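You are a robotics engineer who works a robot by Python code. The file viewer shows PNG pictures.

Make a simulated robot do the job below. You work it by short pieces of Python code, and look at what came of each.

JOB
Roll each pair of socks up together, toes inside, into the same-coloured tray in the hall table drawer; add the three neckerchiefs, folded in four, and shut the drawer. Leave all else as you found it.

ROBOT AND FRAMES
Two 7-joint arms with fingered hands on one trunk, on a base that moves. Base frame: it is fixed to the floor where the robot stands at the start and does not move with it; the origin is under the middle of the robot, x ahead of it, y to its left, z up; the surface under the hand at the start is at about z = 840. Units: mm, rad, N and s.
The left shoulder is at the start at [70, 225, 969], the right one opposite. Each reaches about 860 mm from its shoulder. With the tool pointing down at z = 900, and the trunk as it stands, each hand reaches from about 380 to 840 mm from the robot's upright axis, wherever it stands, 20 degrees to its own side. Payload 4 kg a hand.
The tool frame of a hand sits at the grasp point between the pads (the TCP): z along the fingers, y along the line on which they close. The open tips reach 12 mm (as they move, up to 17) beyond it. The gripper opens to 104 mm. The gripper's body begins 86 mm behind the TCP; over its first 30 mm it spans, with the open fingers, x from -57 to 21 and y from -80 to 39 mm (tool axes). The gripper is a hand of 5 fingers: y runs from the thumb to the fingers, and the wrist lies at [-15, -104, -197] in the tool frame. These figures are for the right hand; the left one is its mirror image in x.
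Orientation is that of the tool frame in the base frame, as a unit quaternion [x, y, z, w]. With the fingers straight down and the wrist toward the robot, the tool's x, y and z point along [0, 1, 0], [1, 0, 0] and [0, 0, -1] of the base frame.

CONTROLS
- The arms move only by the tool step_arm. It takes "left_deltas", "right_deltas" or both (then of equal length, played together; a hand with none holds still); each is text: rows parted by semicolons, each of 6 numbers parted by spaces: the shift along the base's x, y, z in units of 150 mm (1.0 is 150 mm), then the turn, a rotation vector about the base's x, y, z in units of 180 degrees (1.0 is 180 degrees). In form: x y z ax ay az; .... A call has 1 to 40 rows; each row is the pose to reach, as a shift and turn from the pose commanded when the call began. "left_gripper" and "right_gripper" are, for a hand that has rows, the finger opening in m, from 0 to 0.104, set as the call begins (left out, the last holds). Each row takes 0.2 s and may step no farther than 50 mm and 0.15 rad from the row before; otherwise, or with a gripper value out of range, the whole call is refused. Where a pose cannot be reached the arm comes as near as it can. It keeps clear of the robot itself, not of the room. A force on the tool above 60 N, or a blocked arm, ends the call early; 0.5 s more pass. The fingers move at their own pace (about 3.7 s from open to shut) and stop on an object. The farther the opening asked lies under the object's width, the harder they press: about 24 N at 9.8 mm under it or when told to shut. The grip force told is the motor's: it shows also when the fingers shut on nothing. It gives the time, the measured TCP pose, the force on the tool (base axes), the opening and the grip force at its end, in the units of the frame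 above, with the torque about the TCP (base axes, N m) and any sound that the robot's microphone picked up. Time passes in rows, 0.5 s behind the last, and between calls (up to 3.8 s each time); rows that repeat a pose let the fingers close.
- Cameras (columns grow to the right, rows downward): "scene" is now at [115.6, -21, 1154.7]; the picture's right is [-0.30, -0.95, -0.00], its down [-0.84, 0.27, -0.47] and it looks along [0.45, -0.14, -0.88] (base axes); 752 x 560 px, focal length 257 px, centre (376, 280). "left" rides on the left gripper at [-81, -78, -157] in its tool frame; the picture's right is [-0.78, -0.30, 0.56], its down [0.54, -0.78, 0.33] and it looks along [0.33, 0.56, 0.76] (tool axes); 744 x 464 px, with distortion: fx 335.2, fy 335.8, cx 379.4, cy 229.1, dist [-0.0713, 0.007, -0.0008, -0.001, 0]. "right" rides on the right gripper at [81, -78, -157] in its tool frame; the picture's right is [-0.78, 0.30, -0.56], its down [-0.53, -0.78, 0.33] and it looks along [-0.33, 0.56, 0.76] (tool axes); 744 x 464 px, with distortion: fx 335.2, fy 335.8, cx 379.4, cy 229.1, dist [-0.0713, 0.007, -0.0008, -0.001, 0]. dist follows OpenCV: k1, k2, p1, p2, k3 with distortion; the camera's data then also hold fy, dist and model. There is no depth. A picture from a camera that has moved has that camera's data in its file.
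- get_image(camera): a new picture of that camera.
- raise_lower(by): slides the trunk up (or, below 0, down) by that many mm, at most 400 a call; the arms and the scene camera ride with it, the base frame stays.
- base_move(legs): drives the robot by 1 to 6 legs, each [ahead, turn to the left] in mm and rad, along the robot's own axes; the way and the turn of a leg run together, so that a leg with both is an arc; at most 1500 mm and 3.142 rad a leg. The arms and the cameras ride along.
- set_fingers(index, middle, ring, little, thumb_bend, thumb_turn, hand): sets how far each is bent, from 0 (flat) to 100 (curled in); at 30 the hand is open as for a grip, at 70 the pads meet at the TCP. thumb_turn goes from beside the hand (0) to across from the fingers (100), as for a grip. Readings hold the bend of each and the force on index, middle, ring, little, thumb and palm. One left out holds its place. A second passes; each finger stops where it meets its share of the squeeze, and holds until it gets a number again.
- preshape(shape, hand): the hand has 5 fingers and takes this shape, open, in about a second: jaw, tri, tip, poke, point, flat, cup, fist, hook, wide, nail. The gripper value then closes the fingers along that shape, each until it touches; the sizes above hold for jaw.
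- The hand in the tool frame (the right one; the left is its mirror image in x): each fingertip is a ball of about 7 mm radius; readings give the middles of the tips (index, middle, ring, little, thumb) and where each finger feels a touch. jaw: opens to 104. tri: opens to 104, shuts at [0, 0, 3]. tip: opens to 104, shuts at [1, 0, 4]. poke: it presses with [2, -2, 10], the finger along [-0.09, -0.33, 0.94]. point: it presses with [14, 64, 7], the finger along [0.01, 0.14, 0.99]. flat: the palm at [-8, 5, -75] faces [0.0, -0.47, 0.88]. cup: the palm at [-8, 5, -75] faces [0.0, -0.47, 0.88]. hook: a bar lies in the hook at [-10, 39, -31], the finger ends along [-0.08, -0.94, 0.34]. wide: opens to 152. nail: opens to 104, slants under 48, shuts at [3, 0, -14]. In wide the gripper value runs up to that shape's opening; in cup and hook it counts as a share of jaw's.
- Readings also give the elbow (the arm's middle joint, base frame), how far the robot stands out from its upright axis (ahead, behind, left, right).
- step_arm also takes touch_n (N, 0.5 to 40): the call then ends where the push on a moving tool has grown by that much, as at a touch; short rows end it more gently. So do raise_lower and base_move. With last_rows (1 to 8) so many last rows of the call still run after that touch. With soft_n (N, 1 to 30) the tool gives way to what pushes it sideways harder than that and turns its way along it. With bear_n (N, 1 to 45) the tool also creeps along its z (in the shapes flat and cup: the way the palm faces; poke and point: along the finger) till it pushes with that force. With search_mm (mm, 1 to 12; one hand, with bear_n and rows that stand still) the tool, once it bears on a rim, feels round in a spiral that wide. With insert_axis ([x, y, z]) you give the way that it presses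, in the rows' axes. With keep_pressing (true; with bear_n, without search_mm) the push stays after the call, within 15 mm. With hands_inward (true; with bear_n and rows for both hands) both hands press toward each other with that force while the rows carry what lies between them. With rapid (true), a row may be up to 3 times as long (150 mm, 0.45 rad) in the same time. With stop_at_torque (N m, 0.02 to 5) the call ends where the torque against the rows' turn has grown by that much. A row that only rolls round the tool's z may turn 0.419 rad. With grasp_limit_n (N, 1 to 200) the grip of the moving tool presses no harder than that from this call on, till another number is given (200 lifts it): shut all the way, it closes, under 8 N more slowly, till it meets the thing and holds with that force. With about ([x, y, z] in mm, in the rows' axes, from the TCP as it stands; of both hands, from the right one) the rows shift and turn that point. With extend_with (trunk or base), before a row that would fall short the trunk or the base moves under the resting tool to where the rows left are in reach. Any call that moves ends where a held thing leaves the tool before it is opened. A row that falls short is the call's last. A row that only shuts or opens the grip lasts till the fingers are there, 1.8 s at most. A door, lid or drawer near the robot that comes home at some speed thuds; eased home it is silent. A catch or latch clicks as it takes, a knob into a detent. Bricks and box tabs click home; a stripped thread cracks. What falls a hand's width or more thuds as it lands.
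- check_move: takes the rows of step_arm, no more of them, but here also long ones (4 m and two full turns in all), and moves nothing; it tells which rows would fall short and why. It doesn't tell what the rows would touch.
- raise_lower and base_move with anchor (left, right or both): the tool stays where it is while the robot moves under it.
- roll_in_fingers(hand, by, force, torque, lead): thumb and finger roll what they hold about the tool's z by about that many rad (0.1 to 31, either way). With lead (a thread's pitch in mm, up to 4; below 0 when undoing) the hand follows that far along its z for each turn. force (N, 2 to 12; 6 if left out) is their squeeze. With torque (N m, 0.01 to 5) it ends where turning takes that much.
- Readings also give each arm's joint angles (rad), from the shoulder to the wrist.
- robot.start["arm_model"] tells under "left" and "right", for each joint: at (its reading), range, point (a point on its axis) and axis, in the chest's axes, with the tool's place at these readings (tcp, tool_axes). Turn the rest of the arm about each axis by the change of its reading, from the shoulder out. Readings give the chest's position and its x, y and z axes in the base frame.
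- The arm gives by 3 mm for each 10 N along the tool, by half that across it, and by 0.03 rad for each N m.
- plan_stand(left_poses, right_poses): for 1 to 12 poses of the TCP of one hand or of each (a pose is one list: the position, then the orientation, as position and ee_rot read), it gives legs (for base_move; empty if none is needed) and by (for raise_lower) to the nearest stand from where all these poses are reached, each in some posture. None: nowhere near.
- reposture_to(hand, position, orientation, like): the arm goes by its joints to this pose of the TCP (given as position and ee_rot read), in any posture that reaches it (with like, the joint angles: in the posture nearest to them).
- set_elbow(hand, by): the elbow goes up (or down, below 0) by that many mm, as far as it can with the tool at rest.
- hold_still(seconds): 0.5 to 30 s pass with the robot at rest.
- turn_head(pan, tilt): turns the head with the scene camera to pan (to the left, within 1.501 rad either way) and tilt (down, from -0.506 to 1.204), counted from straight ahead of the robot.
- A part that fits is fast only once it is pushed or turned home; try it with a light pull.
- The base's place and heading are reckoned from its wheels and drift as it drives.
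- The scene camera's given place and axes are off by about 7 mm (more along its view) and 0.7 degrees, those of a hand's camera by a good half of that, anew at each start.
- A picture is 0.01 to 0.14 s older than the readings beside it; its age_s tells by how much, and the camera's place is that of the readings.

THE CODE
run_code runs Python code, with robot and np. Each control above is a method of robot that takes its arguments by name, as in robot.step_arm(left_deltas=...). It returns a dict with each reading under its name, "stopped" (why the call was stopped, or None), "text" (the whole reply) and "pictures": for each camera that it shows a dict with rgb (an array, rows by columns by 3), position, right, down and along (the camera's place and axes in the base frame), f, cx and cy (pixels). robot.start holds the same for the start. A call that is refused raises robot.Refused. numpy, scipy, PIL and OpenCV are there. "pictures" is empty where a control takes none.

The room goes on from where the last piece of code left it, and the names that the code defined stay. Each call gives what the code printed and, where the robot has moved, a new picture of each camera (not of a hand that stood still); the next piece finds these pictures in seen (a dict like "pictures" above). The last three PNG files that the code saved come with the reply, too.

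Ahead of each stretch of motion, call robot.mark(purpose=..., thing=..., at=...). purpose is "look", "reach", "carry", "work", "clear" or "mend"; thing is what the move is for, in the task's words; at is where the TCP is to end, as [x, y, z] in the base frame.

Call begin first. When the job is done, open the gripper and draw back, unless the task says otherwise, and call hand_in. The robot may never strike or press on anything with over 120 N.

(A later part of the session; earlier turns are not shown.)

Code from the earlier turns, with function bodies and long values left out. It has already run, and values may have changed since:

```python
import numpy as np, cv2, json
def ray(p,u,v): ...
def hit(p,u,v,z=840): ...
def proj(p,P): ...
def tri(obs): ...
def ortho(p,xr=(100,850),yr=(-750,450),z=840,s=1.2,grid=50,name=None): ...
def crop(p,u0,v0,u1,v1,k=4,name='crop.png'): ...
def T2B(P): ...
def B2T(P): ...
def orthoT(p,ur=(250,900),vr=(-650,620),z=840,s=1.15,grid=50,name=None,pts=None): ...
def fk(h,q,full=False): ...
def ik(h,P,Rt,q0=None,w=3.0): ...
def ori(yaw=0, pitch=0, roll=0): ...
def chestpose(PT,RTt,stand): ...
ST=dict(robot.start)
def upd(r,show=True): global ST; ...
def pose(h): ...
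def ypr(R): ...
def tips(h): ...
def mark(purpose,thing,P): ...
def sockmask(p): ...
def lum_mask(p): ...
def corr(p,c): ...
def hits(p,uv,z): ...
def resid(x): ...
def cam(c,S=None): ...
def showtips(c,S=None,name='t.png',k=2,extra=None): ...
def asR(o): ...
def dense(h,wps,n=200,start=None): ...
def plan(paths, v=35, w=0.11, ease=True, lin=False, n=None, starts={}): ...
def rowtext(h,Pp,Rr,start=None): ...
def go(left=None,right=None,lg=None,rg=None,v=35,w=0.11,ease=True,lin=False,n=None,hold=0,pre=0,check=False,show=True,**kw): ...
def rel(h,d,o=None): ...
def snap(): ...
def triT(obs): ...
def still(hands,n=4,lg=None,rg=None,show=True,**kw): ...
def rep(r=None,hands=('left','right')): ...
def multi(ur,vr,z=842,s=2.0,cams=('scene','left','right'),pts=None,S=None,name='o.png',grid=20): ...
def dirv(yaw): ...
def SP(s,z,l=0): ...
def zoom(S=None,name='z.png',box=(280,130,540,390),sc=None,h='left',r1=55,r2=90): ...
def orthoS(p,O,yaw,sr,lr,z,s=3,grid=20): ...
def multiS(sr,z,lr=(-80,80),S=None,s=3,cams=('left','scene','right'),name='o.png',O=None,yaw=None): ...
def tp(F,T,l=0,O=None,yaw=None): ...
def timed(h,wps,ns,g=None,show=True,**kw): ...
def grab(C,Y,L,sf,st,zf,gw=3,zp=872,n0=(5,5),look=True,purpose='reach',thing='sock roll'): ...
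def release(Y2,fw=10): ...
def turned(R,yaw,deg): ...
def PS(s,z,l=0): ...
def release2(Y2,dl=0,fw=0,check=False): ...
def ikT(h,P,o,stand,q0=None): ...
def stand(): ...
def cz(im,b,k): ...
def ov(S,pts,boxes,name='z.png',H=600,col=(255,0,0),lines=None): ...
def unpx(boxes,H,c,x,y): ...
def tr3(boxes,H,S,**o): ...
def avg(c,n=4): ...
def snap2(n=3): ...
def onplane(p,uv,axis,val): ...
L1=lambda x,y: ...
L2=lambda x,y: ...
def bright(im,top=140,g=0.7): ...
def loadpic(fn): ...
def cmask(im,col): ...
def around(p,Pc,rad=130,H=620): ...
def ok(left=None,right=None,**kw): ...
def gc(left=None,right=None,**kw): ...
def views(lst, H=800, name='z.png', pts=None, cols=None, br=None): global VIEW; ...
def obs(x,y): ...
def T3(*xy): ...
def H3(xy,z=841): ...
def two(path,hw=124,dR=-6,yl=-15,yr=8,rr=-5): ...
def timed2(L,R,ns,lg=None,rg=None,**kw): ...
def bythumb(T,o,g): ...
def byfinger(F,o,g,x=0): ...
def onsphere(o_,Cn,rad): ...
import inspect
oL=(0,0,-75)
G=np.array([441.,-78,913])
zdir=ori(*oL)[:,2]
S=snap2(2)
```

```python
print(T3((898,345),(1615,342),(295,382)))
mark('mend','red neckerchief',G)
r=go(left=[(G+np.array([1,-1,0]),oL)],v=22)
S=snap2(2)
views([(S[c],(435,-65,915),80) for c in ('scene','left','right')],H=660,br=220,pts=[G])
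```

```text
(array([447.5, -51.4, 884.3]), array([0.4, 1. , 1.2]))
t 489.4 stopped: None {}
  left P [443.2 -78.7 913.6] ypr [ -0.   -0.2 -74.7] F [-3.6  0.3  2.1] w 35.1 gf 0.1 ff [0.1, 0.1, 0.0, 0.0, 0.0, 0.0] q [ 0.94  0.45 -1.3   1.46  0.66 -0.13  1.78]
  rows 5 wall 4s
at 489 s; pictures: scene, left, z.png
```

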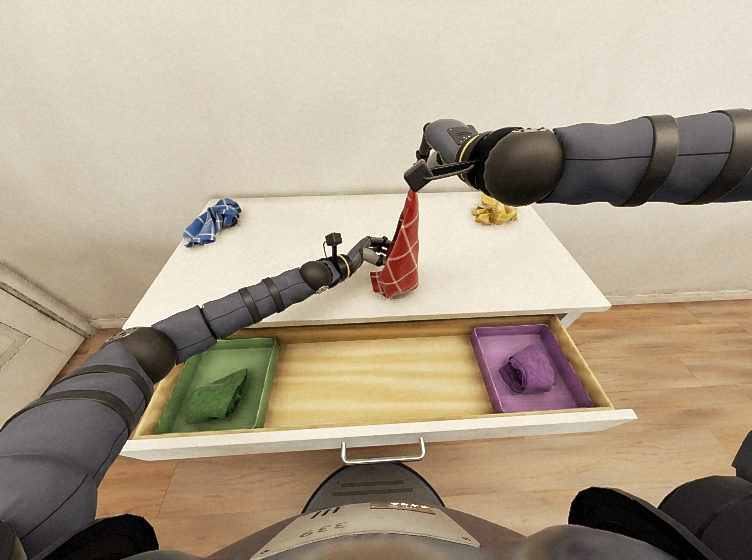

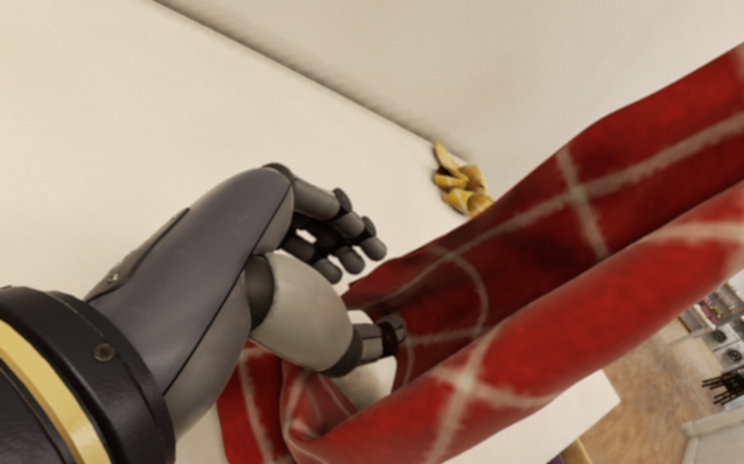

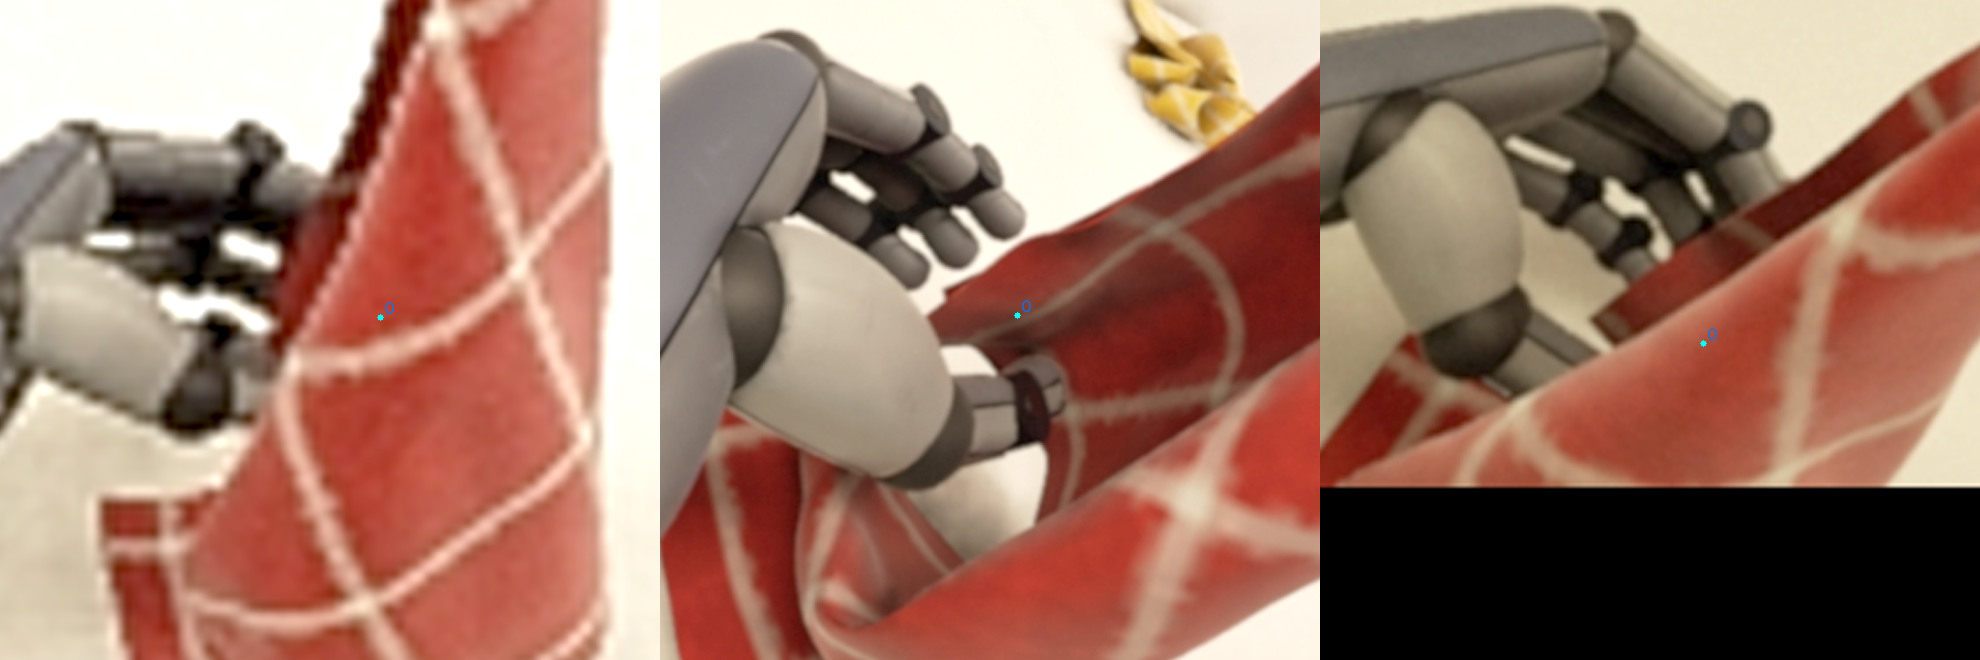

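```python
r=still(['left'],n=7,lg=0)
print(tips('left').round(1))
S=snap2(2)
views([(S[c],(435,-65,915),80) for c in ('scene','left','right')],H=660,br=220)
```

```text
t 492.9 stopped: None {'left_mean force': [-2.2, 1.5, 1.88], 'right_mean force': [-1.5, -0.28, -2.32]}
  left P [442.7 -78.6 913.7] ypr [ -0.1  -0.1 -75.1] F [-2.4  0.9  1.8] w 0.0 gf 23.9 ff [0.1, 0.1, 0.0, 0.1, 0.0, 0.0] q [ 0.94  0.45 -1.3   1.46  0.66 -0.12  1.78]
  wall 10s
[[445.8 -84.1 919.8]
 [442.8 -80.1 901.9]
 [442.8 -71.  886.3]
 [444.9 -55.9 876.2]
 [437.  -82.5 911. ]]
at 493 s; pictures: scene, left, z.png
```

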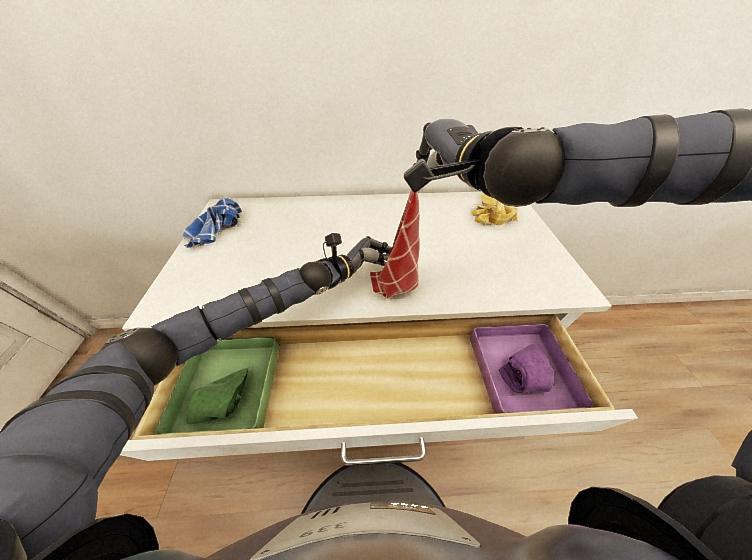

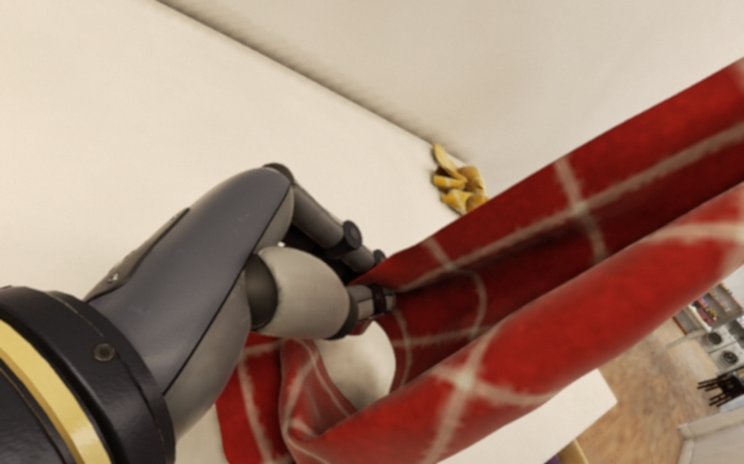

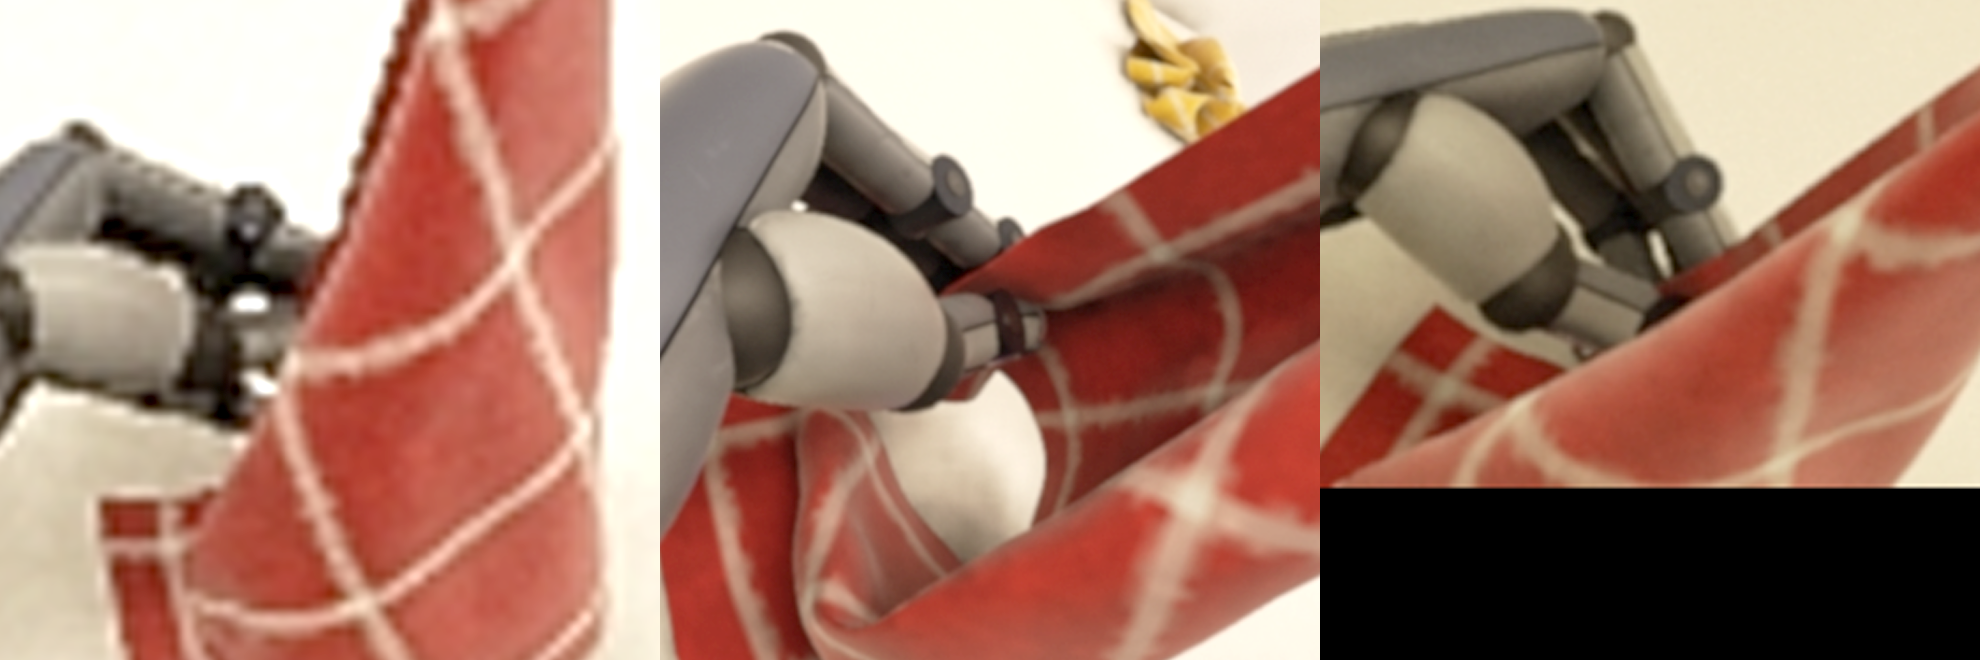

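```python
PR0=pose('right')[0]
WR=[];WL=[]
for f,(th,R_) in zip((0.25,0.5,0.75,1.0),((26,232),(48,232),(70,234),(90,238))):
    pr=PR0+f*(np.array([320,-116,1150])-PR0)
    du=42*(1-f)+5*f
    rr_=np.sqrt(R_**2-du**2)
    pl=pr+np.array([du,rr_*np.sin(np.radians(th)),-rr_*np.cos(np.radians(th))])
    WR.append((pr,(12-4*f,-36+24*f,-5*f)))
    WL.append((pl,(-15*f,-12*f,-75*(1-f))))
print([w[0].round() for w in WL])
mark('mend','red neckerchief',WL[-1][0])
r=gc(left=WL,right=WR,v=28,w=0.11)
S=snap2(2)
views([(S[c],(320,0,1010),220) for c in ('scene','left','right')],H=660,br=230)
```

```text
[array([413.,  -6., 944.]), array([384.,  61., 996.]), array([ 354.,  106., 1070.]), array([ 325.,  122., 1150.])]
t 496.4 stopped: None {}
  left P [ 324.8  121.9 1149.7] ypr [-14.9 -12.1   0.2] F [-0.4 -1.5 -1.2] w 0.0 gf 23.9 ff [0.1, 0.0, 0.0, 0.0, 0.1, 0.1] q [ 2.15  0.86 -1.68  2.16  1.3  -1.23  1.16]
  right P [ 320.2 -115.4 1150.2] ypr [  8.2 -11.9  -5.2] F [-0.9  3.  -0.8] w 0.0 gf 23.8 ff [0.1, 0.0, 0.0, 0.0, 0.0, 0.0] q [ 2.39  0.73 -1.92  2.17  1.33 -1.24  1.34]
  rows 15 wall 14s
at 497 s; pictures: scene, right, left, z.png
```

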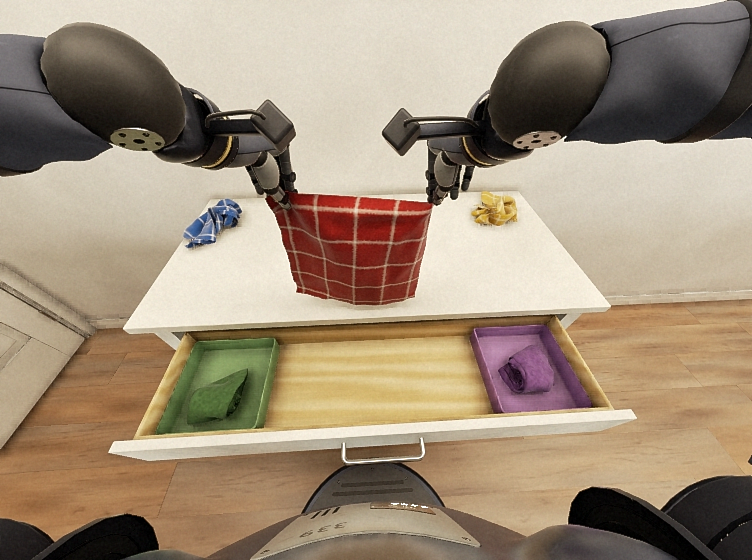

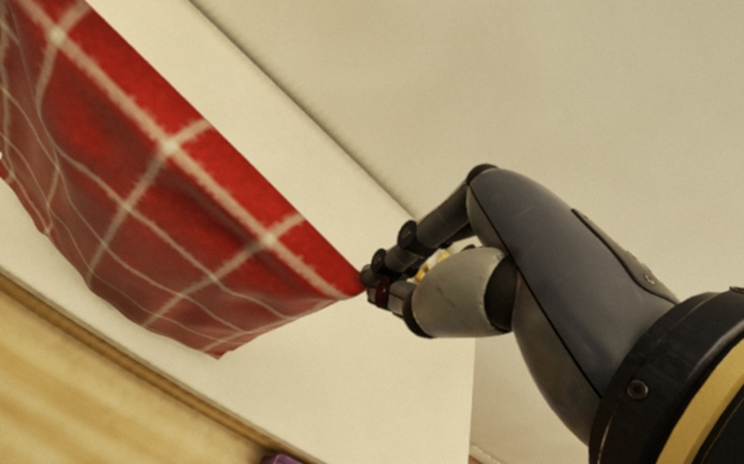

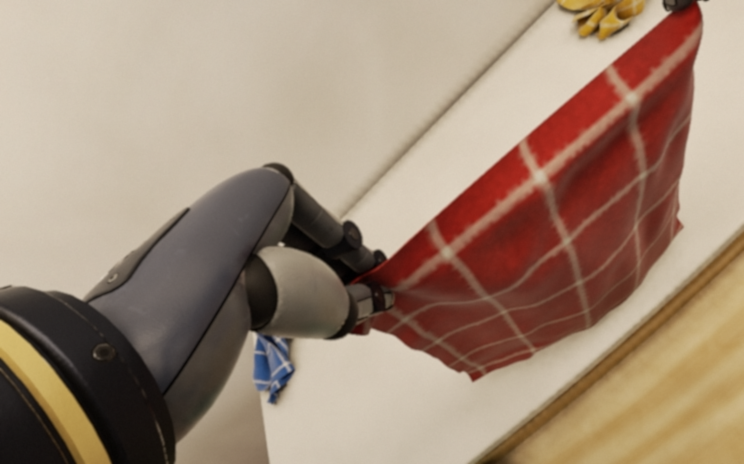

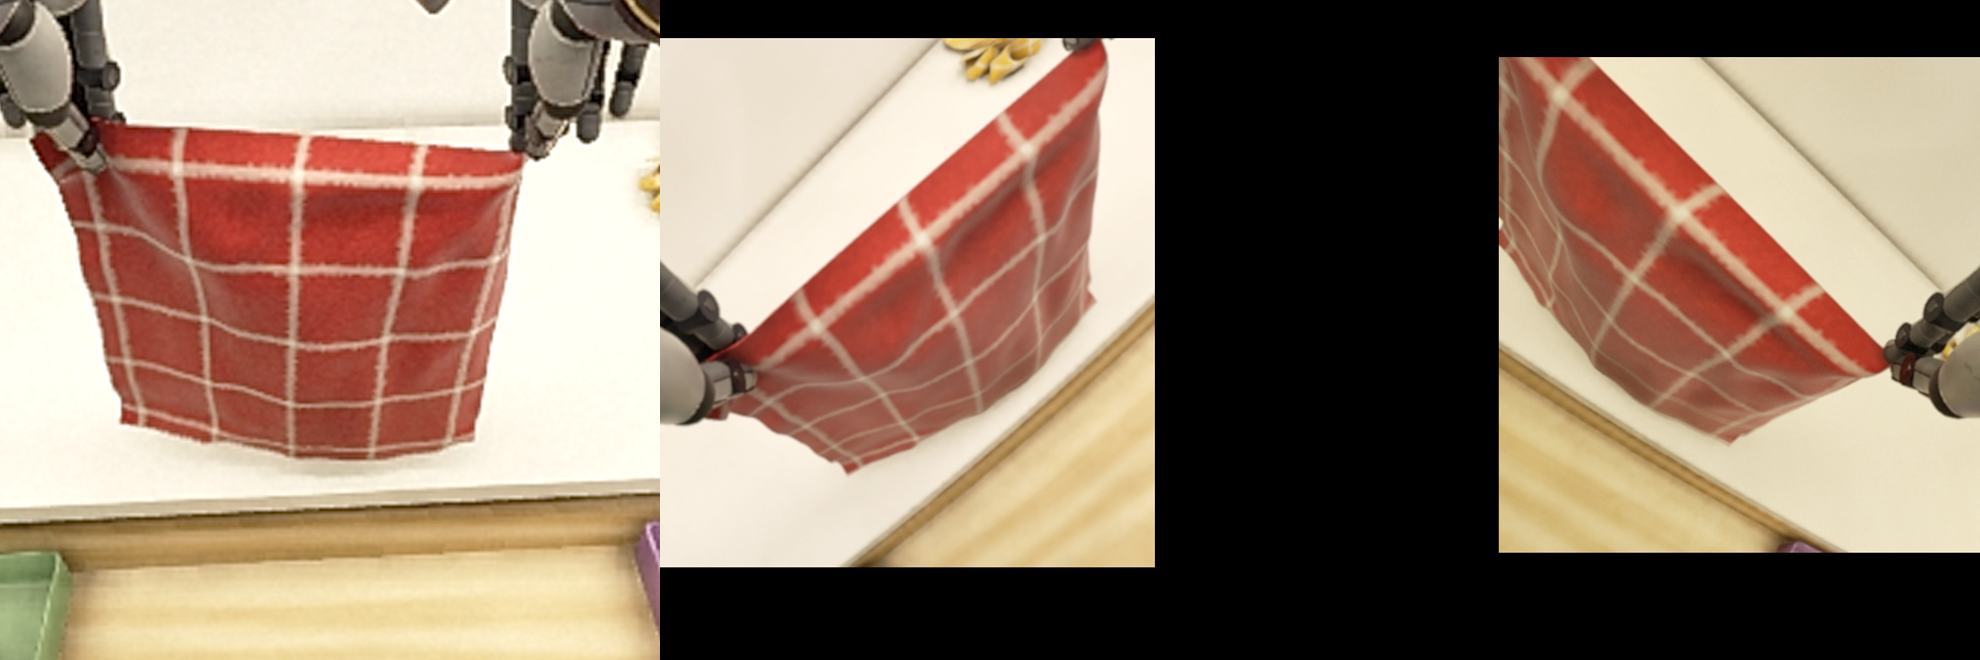

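```python
print('BL',T3((121,422),(847,474)))
print('BR',T3((475,440),(1096,303),(1731,445)))
print('cross2',T3((181,171),(819,328)))
print('cross3',T3((299,178),(924,240),(1561,93)))
print('cross4',T3((416,183),(1028,150),(1680,214)))
print('hem2',T3((179,128),(799,294)))
print('hem3',T3((303,136),(904,200),(1594,66)))
print('hem4',T3((421,146),(1001,113),(1721,186)))
print('x',T3((294,270),(958,330)),T3((404,271),(1042,238),(1635,280)))
print(tips('left').round(),tips('right').round())
for xy in [(33,138),(97,119),(522,156)]: print(onplane(*[obs(*xy)[0],obs(*xy)[1:]],0,323))
```

```text
BL (array([370.2, 180.4, 859.4]), array([0.1, 0.1]))
BR (array([ 336.2, -120.1,  858.1]), array([2.5, 1.1, 2.8]))
cross2 (array([ 327.4,   79.3, 1129.9]), array([0.8, 0.8]))
cross3 (array([ 274.5,   27.2, 1178.2]), array([22.3,  8.9, 14.9]))
cross4 (array([ 277. ,  -21. , 1170.4]), array([27.1,  9.2, 20.1]))
hem2 (array([ 329.3,   75.1, 1155.2]), array([0.3, 0.3]))
hem3 (array([ 279.5,   23.8, 1193.2]), array([19.8,  9.3, 12. ]))
hem4 (array([ 286.4,  -23.5, 1183.1]), array([26.7,  9.6, 19. ]))
x (array([ 306.8,   22.9, 1072. ]), array([3.4, 3.4])) (array([ 276.9,  -18. , 1118.1]), array([27.5,  8.9, 22.4]))
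[[ 326.  115. 1146.]
 [ 329.  132. 1145.]
 [ 332.  149. 1150.]
 [ 335.  163. 1162.]
 [ 321.  124. 1146.]] [[ 325. -108. 1145.]
 [ 328. -121. 1146.]
 [ 324. -142. 1153.]
 [ 324. -157. 1166.]
 [ 320. -116. 1149.]]
[ 323.   149.9 1155.3]
[ 323.   114.6 1165. ]
[ 323.  -109.1 1136. ]
at 497 s; pictures: none, as the robot has not moved
```

```python
path=[(280,3,1095,-4),(266,4,1045,0),(280,6,1005,-3),(320,10,985,-8),(378,15,950,-12),(450,20,912,-14),(520,22,900,-16),(585,22,895,-18)]
offs=[(-2,10),(-3,12),(0,12),(5,11),(9,7),(12,3),(13,1),(13,0)]
WL=[((u,c+119,z),(-15,p,0)) for u,c,z,p in path]
WR=[((u+du,c-119,z+dz),(8,p,-5)) for (u,c,z,p),(du,dz) in zip(path,offs)]
mark('work','red neckerchief',WL[-1][0])
r=gc(left=WL,right=WR,v=24,w=0.11)
S=snap2(2)
multi((290,660),(-170,220),z=842,s=1.7,S=S)
```

```text
t 501.9 stopped: None {}
  left P [585.4 140.9 894.9] ypr [-14.8 -17.7   0.1] F [-0.9 -1.5 -0.6] w 0.0 gf 23.8 ff [0.0, 0.0, 0.1, 0.0, 0.1, 0.0] q [ 1.58  0.48 -1.99  1.2   0.82 -0.44  1.12]
  right P [596.9 -96.8 895.1] ypr [  8.  -17.8  -5. ] F [-1.5  1.4 -1.3] w 0.0 gf 23.9 ff [0.0, 0.0, 0.0, 0.0, 0.1, 0.0] q [ 1.65  0.27 -2.14  1.12  0.76 -0.61  1.4 ]
  rows 23 wall 21s
at 502 s; pictures: scene, right, left, o.png
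```

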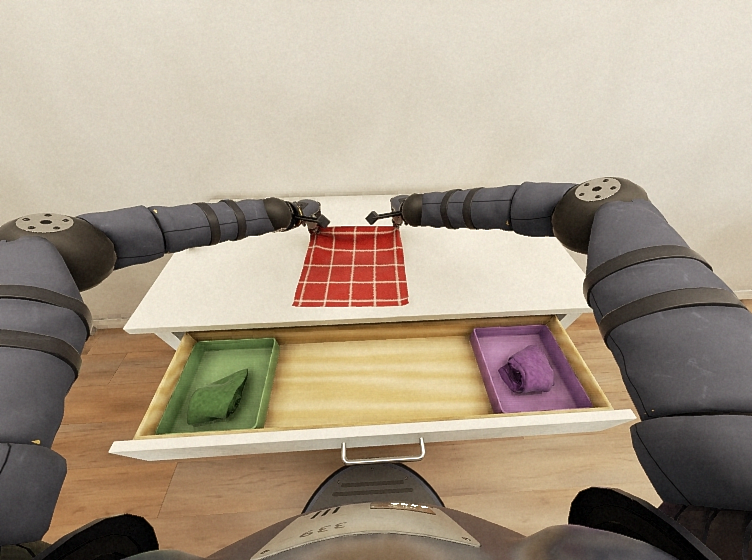

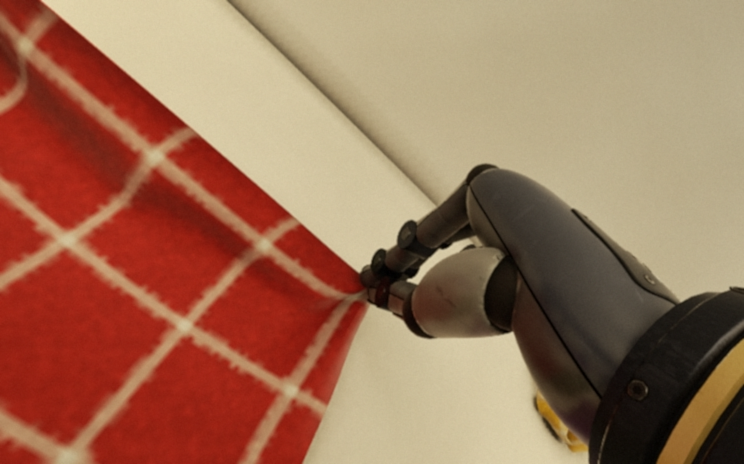

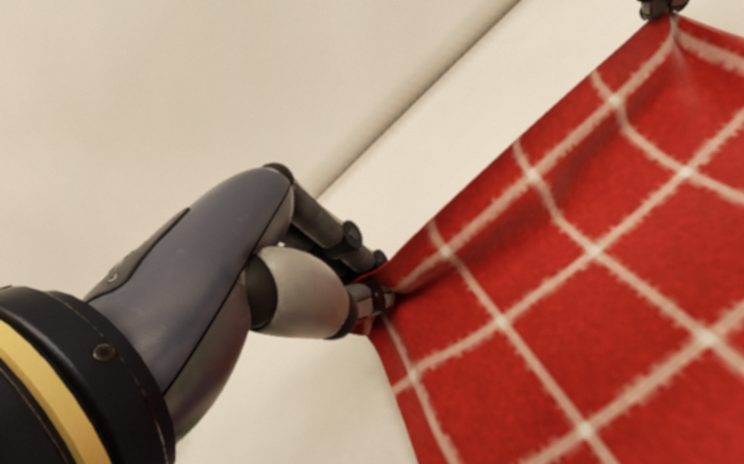

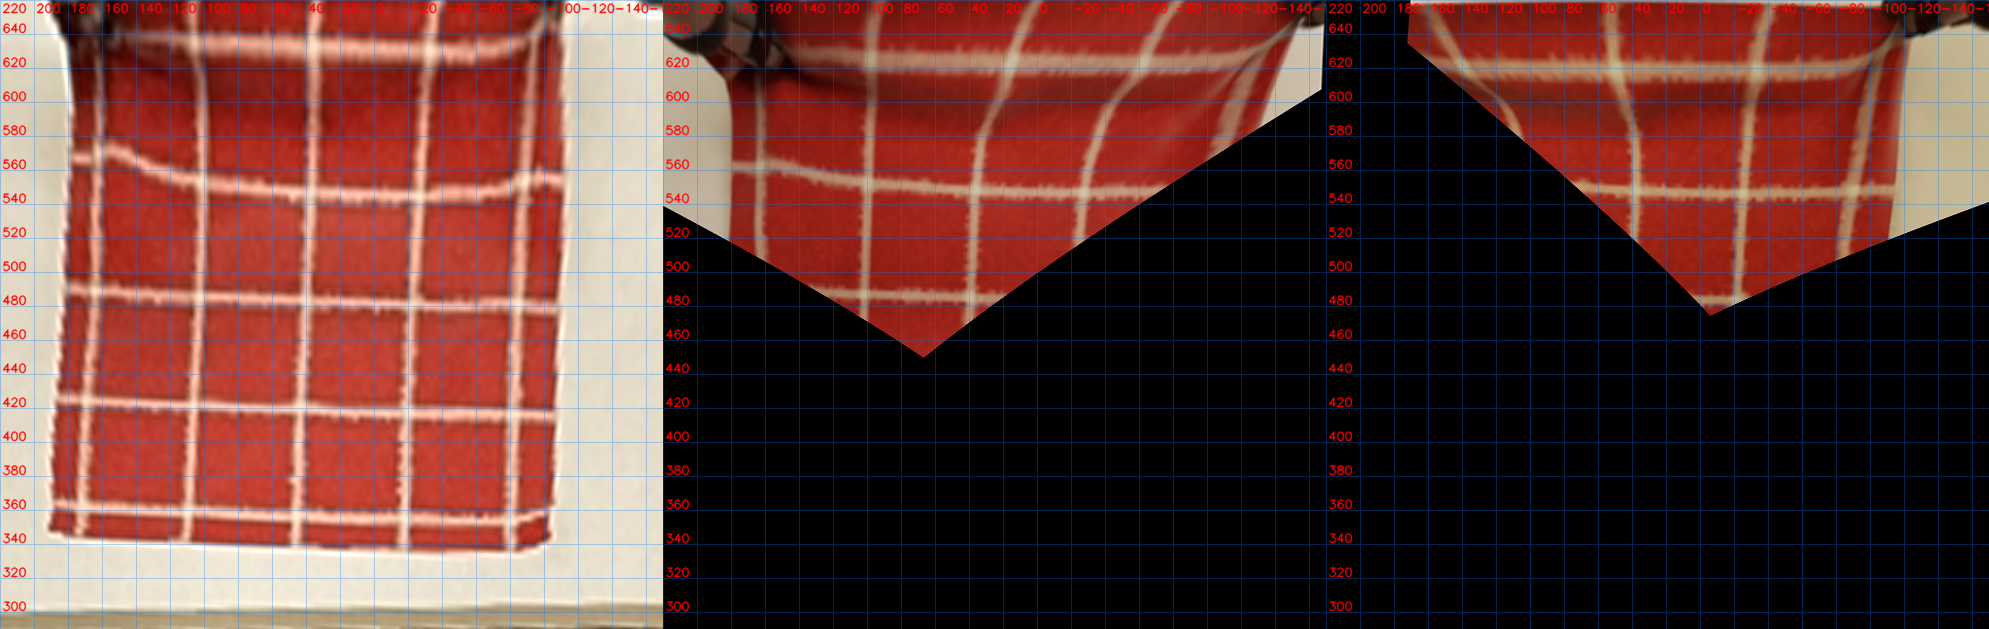

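```python
def arc(h,mid,rad,v0,v1,uend,yaw,roll,zend=861):
    W=[]
    for f,th,p in ((0.2,58,-16),(0.42,90,-14),(0.64,120,-15),(0.85,150,-18)):
        W.append(((mid+rad*np.cos(np.radians(th)),v0+f*(v1-v0),846+rad*np.sin(np.radians(th))),(yaw,p,roll)))
    W.append(((uend,v1,zend),(yaw,-20,roll)))
    return W
WL=arc('left',491,118,141,152,371,-15,0)
WR=arc('right',484,130,-97,-86,350,8,-5)
mark('work','red neckerchief',WL[-1][0])
r=gc(left=WL,right=WR,v=22,w=0.11)
S=snap2(2)
multi((290,560),(-170,240),z=843,s=1.6,S=S)
```

```text
t 505.7 stopped: None {}
  left P [370.2 151.5 861.4] ypr [-15.1 -20.3  -0.2] F [-0.3 -0.8  0. ] w 0.0 gf 24.3 ff [0.0, 0.0, 0.0, 0.1, 0.0, 0.0] q [ 1.46  0.9  -1.98  2.1   0.1  -0.9   1.64]
  right P [350.7 -86.4 861.9] ypr [  7.7 -20.2  -4.8] F [-2.5 -0.8  2.3] w 0.0 gf 23.5 ff [0.0, 0.0, 0.0, 0.0, 0.0, 0.1] q [ 1.62  0.54 -2.18  2.12  0.22 -1.32  1.93]
  rows 17 wall 19s
at 506 s; pictures: scene, right, left, o.png
```

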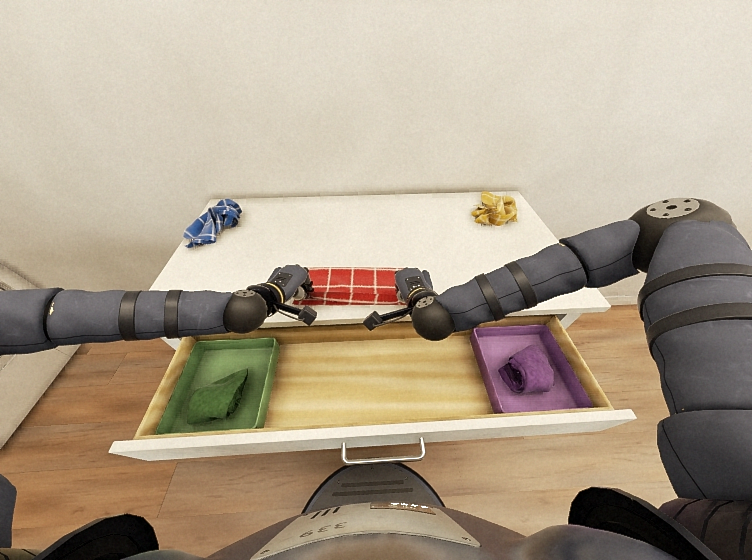

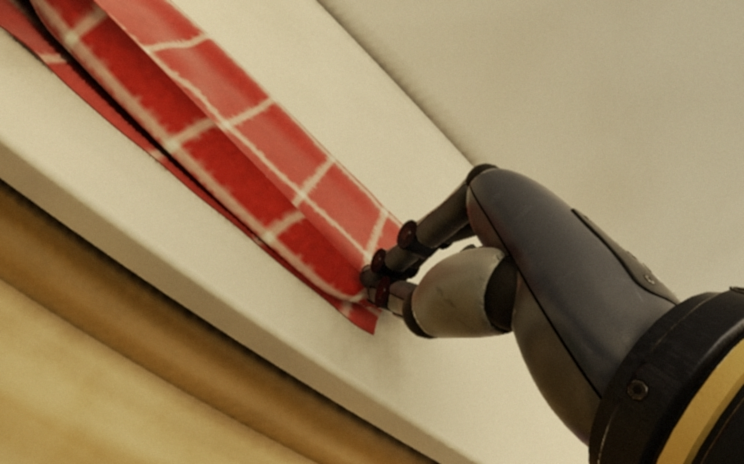

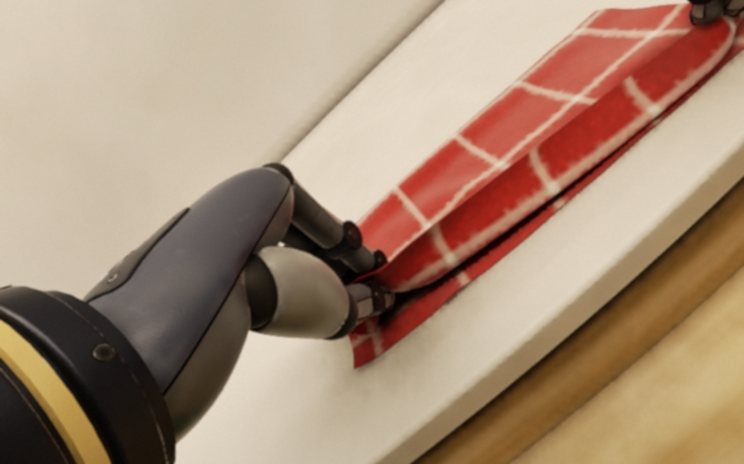

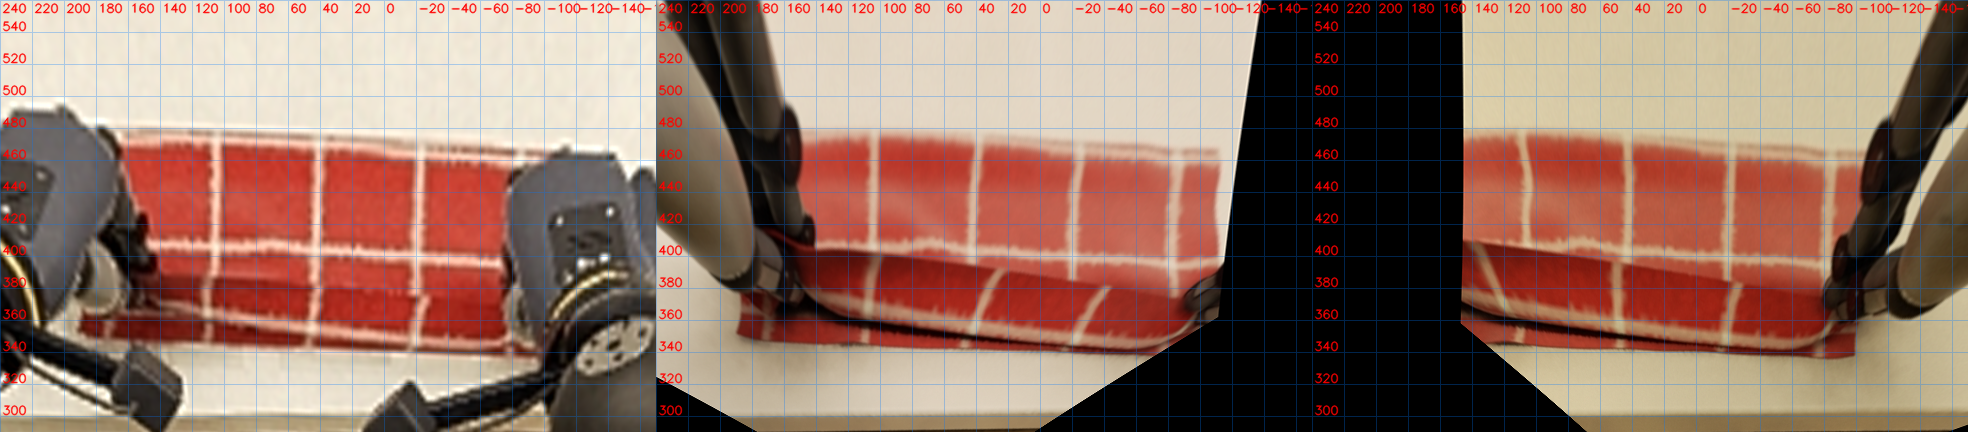

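```python
WL=[((425,149,912),(-15,-17,0)),((500,146,968),(-15,-12,0)),((432,149,915),(-15,-18,0)),((368,152,862),(-15,-26,0))]
WR=[((410,-89,918),(8,-17,-5)),((492,-92,984),(8,-12,-5)),((416,-89,923),(8,-18,-5)),((343,-86,862),(8,-26,-5))]
mark('mend','red neckerchief',WL[-1][0])
r=timed2(WL,WR,[4,4,5,7])
S=snap2(2)
multi((290,560),(-170,240),z=843,s=1.6,S=S)
```

```text
t 510.1 stopped: None {}
  left P [368.4 152.4 861.6] ypr [-15.  -25.7  -0. ] F [-1.8  0.5  0.9] w 0.0 gf 24.6 ff [0.0, 0.0, 0.1, 0.0, 0.0, 0.0] q [ 1.37  0.93 -1.95  2.12 -0.09 -0.94  1.72]
  right P [342.9 -86.2 860.9] ypr [  8.3 -26.1  -5.4] F [ 0.6  2.  -0.3] w 0.0 gf 24.1 ff [0.0, 0.1, 0.0, 0.0, 0.0, 0.0] q [ 1.56  0.53 -2.2   2.16  0.06 -1.43  1.98]
  wall 21s
at 510 s; pictures: scene, right, left, o.png
```

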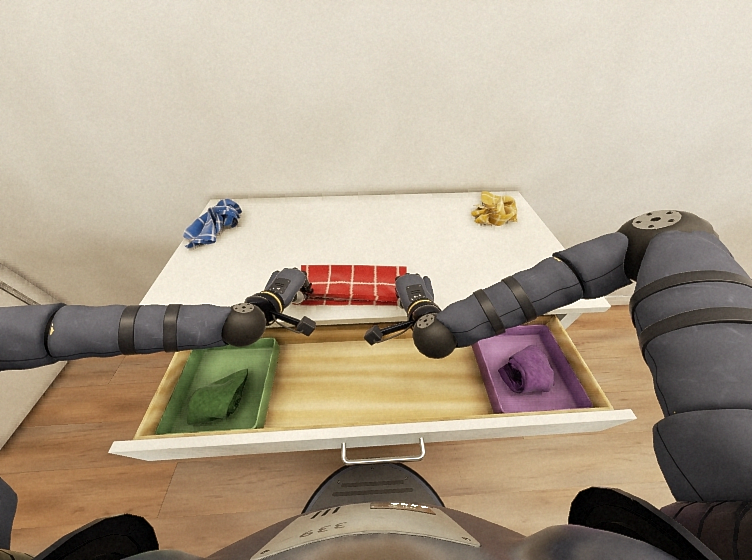

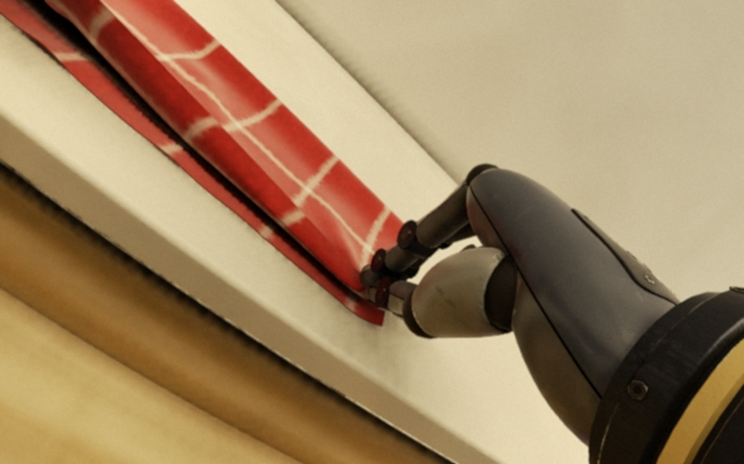

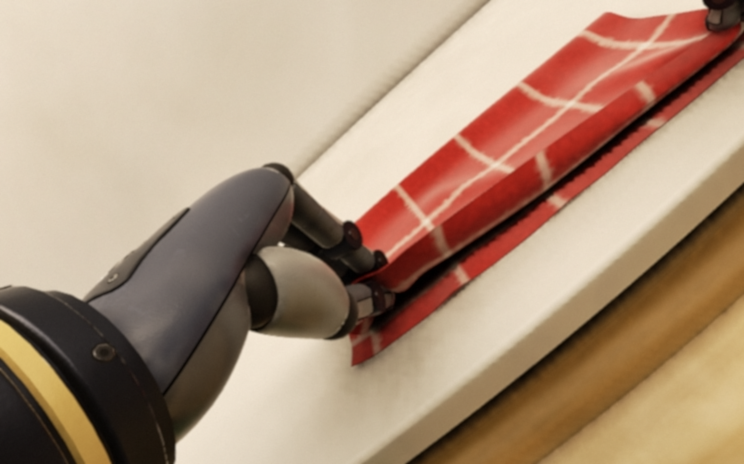

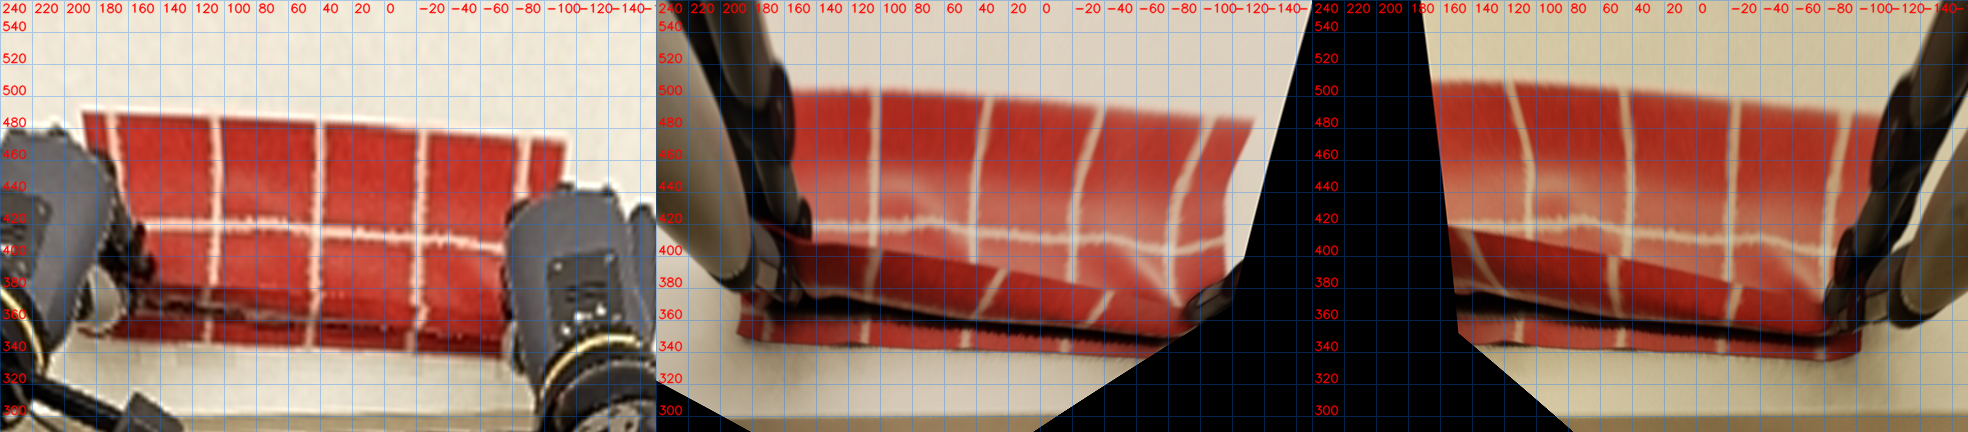

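```python
views([(S[c],(375,40,855),90) for c in ('scene','left','right')],H=660,br=230)
for c in S: print(c,B2T(S[c]['position']).round())
```

```text
scene [ -40.    0. 1369.]
left [215. 109. 968.]
right [195. -11. 960.]
at 510 s; pictures: z.png
```

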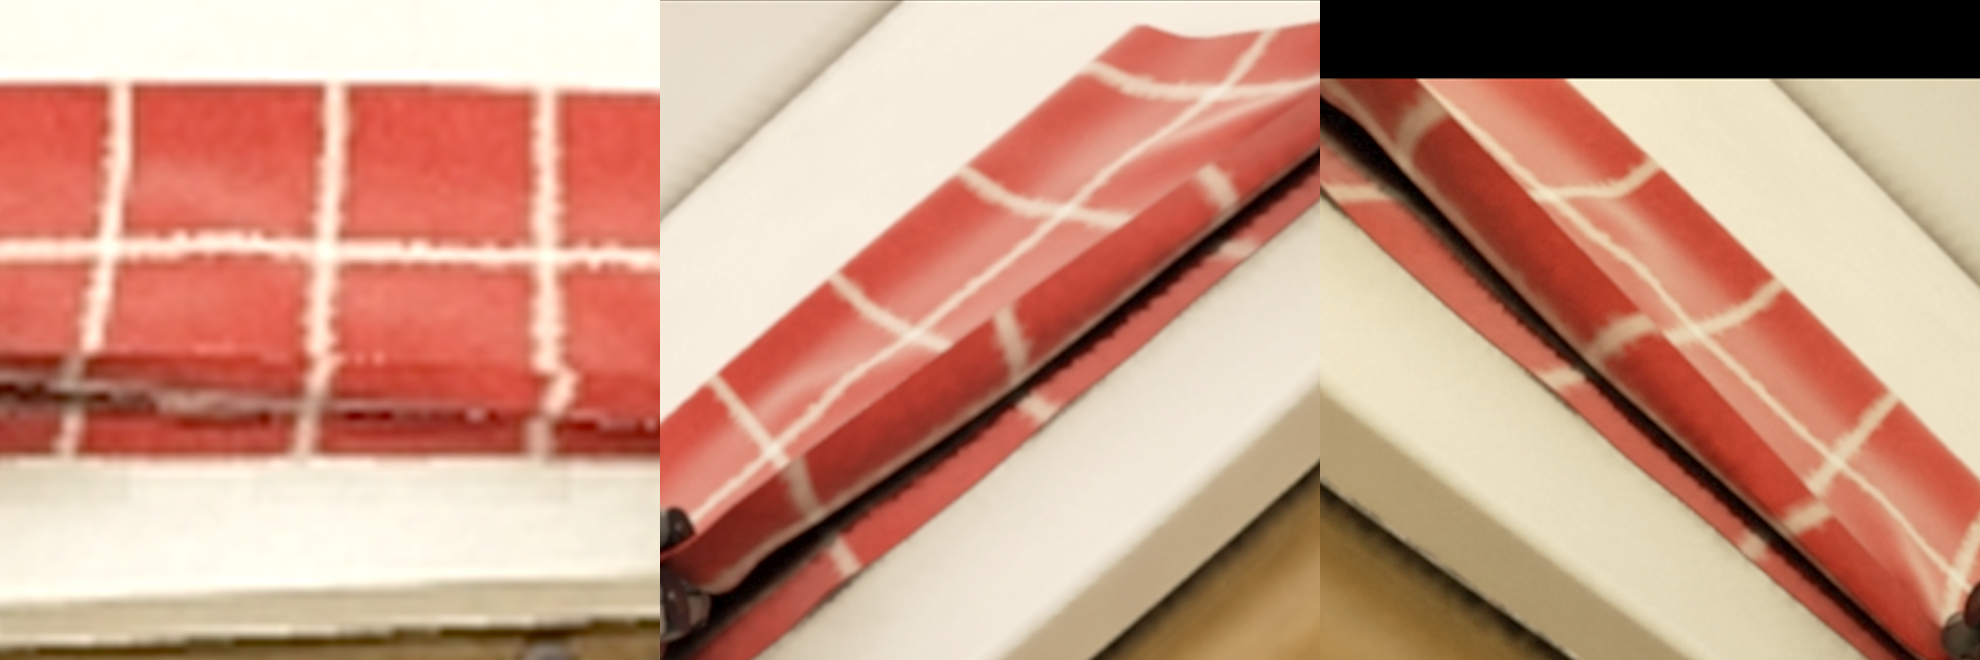

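```python
print('hem mid',T3((1001,313),(1648,320)))
print('base mid',T3((1022,372),(1595,358)))
print('hem r',T3((1207,167),(1826,507)),'base r',T3((1228,205),(1790,530)))
print('hem l',T3((791,458),(1440,103)),'base l',T3((812,515),(1402,150)))
print('line4 mid',T3((912,331),(1688,329),(324,251)))
print('loop mid',T3((835,277),(1780,284)))
print('near hem mid',T3((1048,417),(1545,384),(304,457)))
```

```text
hem mid (array([366. ,  39.1, 862.6]), array([0.4, 0.4]))
base mid (array([362. ,  43.6, 845.9]), array([0.9, 0.9]))
hem r (array([364.5, -28.2, 855. ]), array([0.2, 0.2])) base r (array([358.1, -24.8, 845.7]), array([0.5, 0.5]))
hem l (array([364.5, 105.3, 871.7]), array([1.3, 1.3])) base l (array([366.6, 111. , 852.7]), array([0.6, 0.6]))
line4 mid (array([417.3,  43.1, 842.1]), array([3.5, 1.8, 2. ]))
loop mid (array([482.6,  38.8, 850.8]), array([0.4, 0.4]))
near hem mid (array([348.9,  47.6, 837.7]), array([2.7, 1.2, 2.9]))
at 510 s; pictures: none, as the robot has not moved
```

```python
WL=[((367,152.5,863),(-15,-25,0)),((352,154,872),(-17,-22,0)),((345,152,905),(-26,-16,0)),((385,130,945),(-48,-9,0))]
WR=[((342,-86.5,863),(8,-25,-5)),((326,-88,872),(10,-22,-5)),((320,-86,905),(20,-16,-4)),((335,-50,945),(44,-9,-2))]
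mark('clear','red neckerchief',WL[-1][0])
r=timed2(WL,WR,[2,3,3,5],lg=44,rg=44)
S=snap2(3)
multi((290,560),(-170,240),z=843,s=1.6,S=S)
```

```text
t 513.2 stopped: None {}
  left P [385.3 129.7 945.6] ypr [-48.1  -9.2   0.2] F [-1.5  1.9  1.4] w 43.3 gf 0.1 ff [0.1, 0.0, 0.0, 0.1, 0.0, 0.0] q [ 2.03  0.77 -2.32  1.87  1.56 -0.29  0.27]
  right P [335.1 -50.2 945.3] ypr [43.7 -9.  -1.7] F [-2.8  0.5 -0.9] w 42.9 gf 0.1 ff [0.0, 0.0, 0.0, 0.0, 0.0, 0.0] q [ 2.    0.65 -2.23  2.08  0.83 -0.52  1.17]
  wall 8s
at 513 s; pictures: scene, right, left, o.png
```

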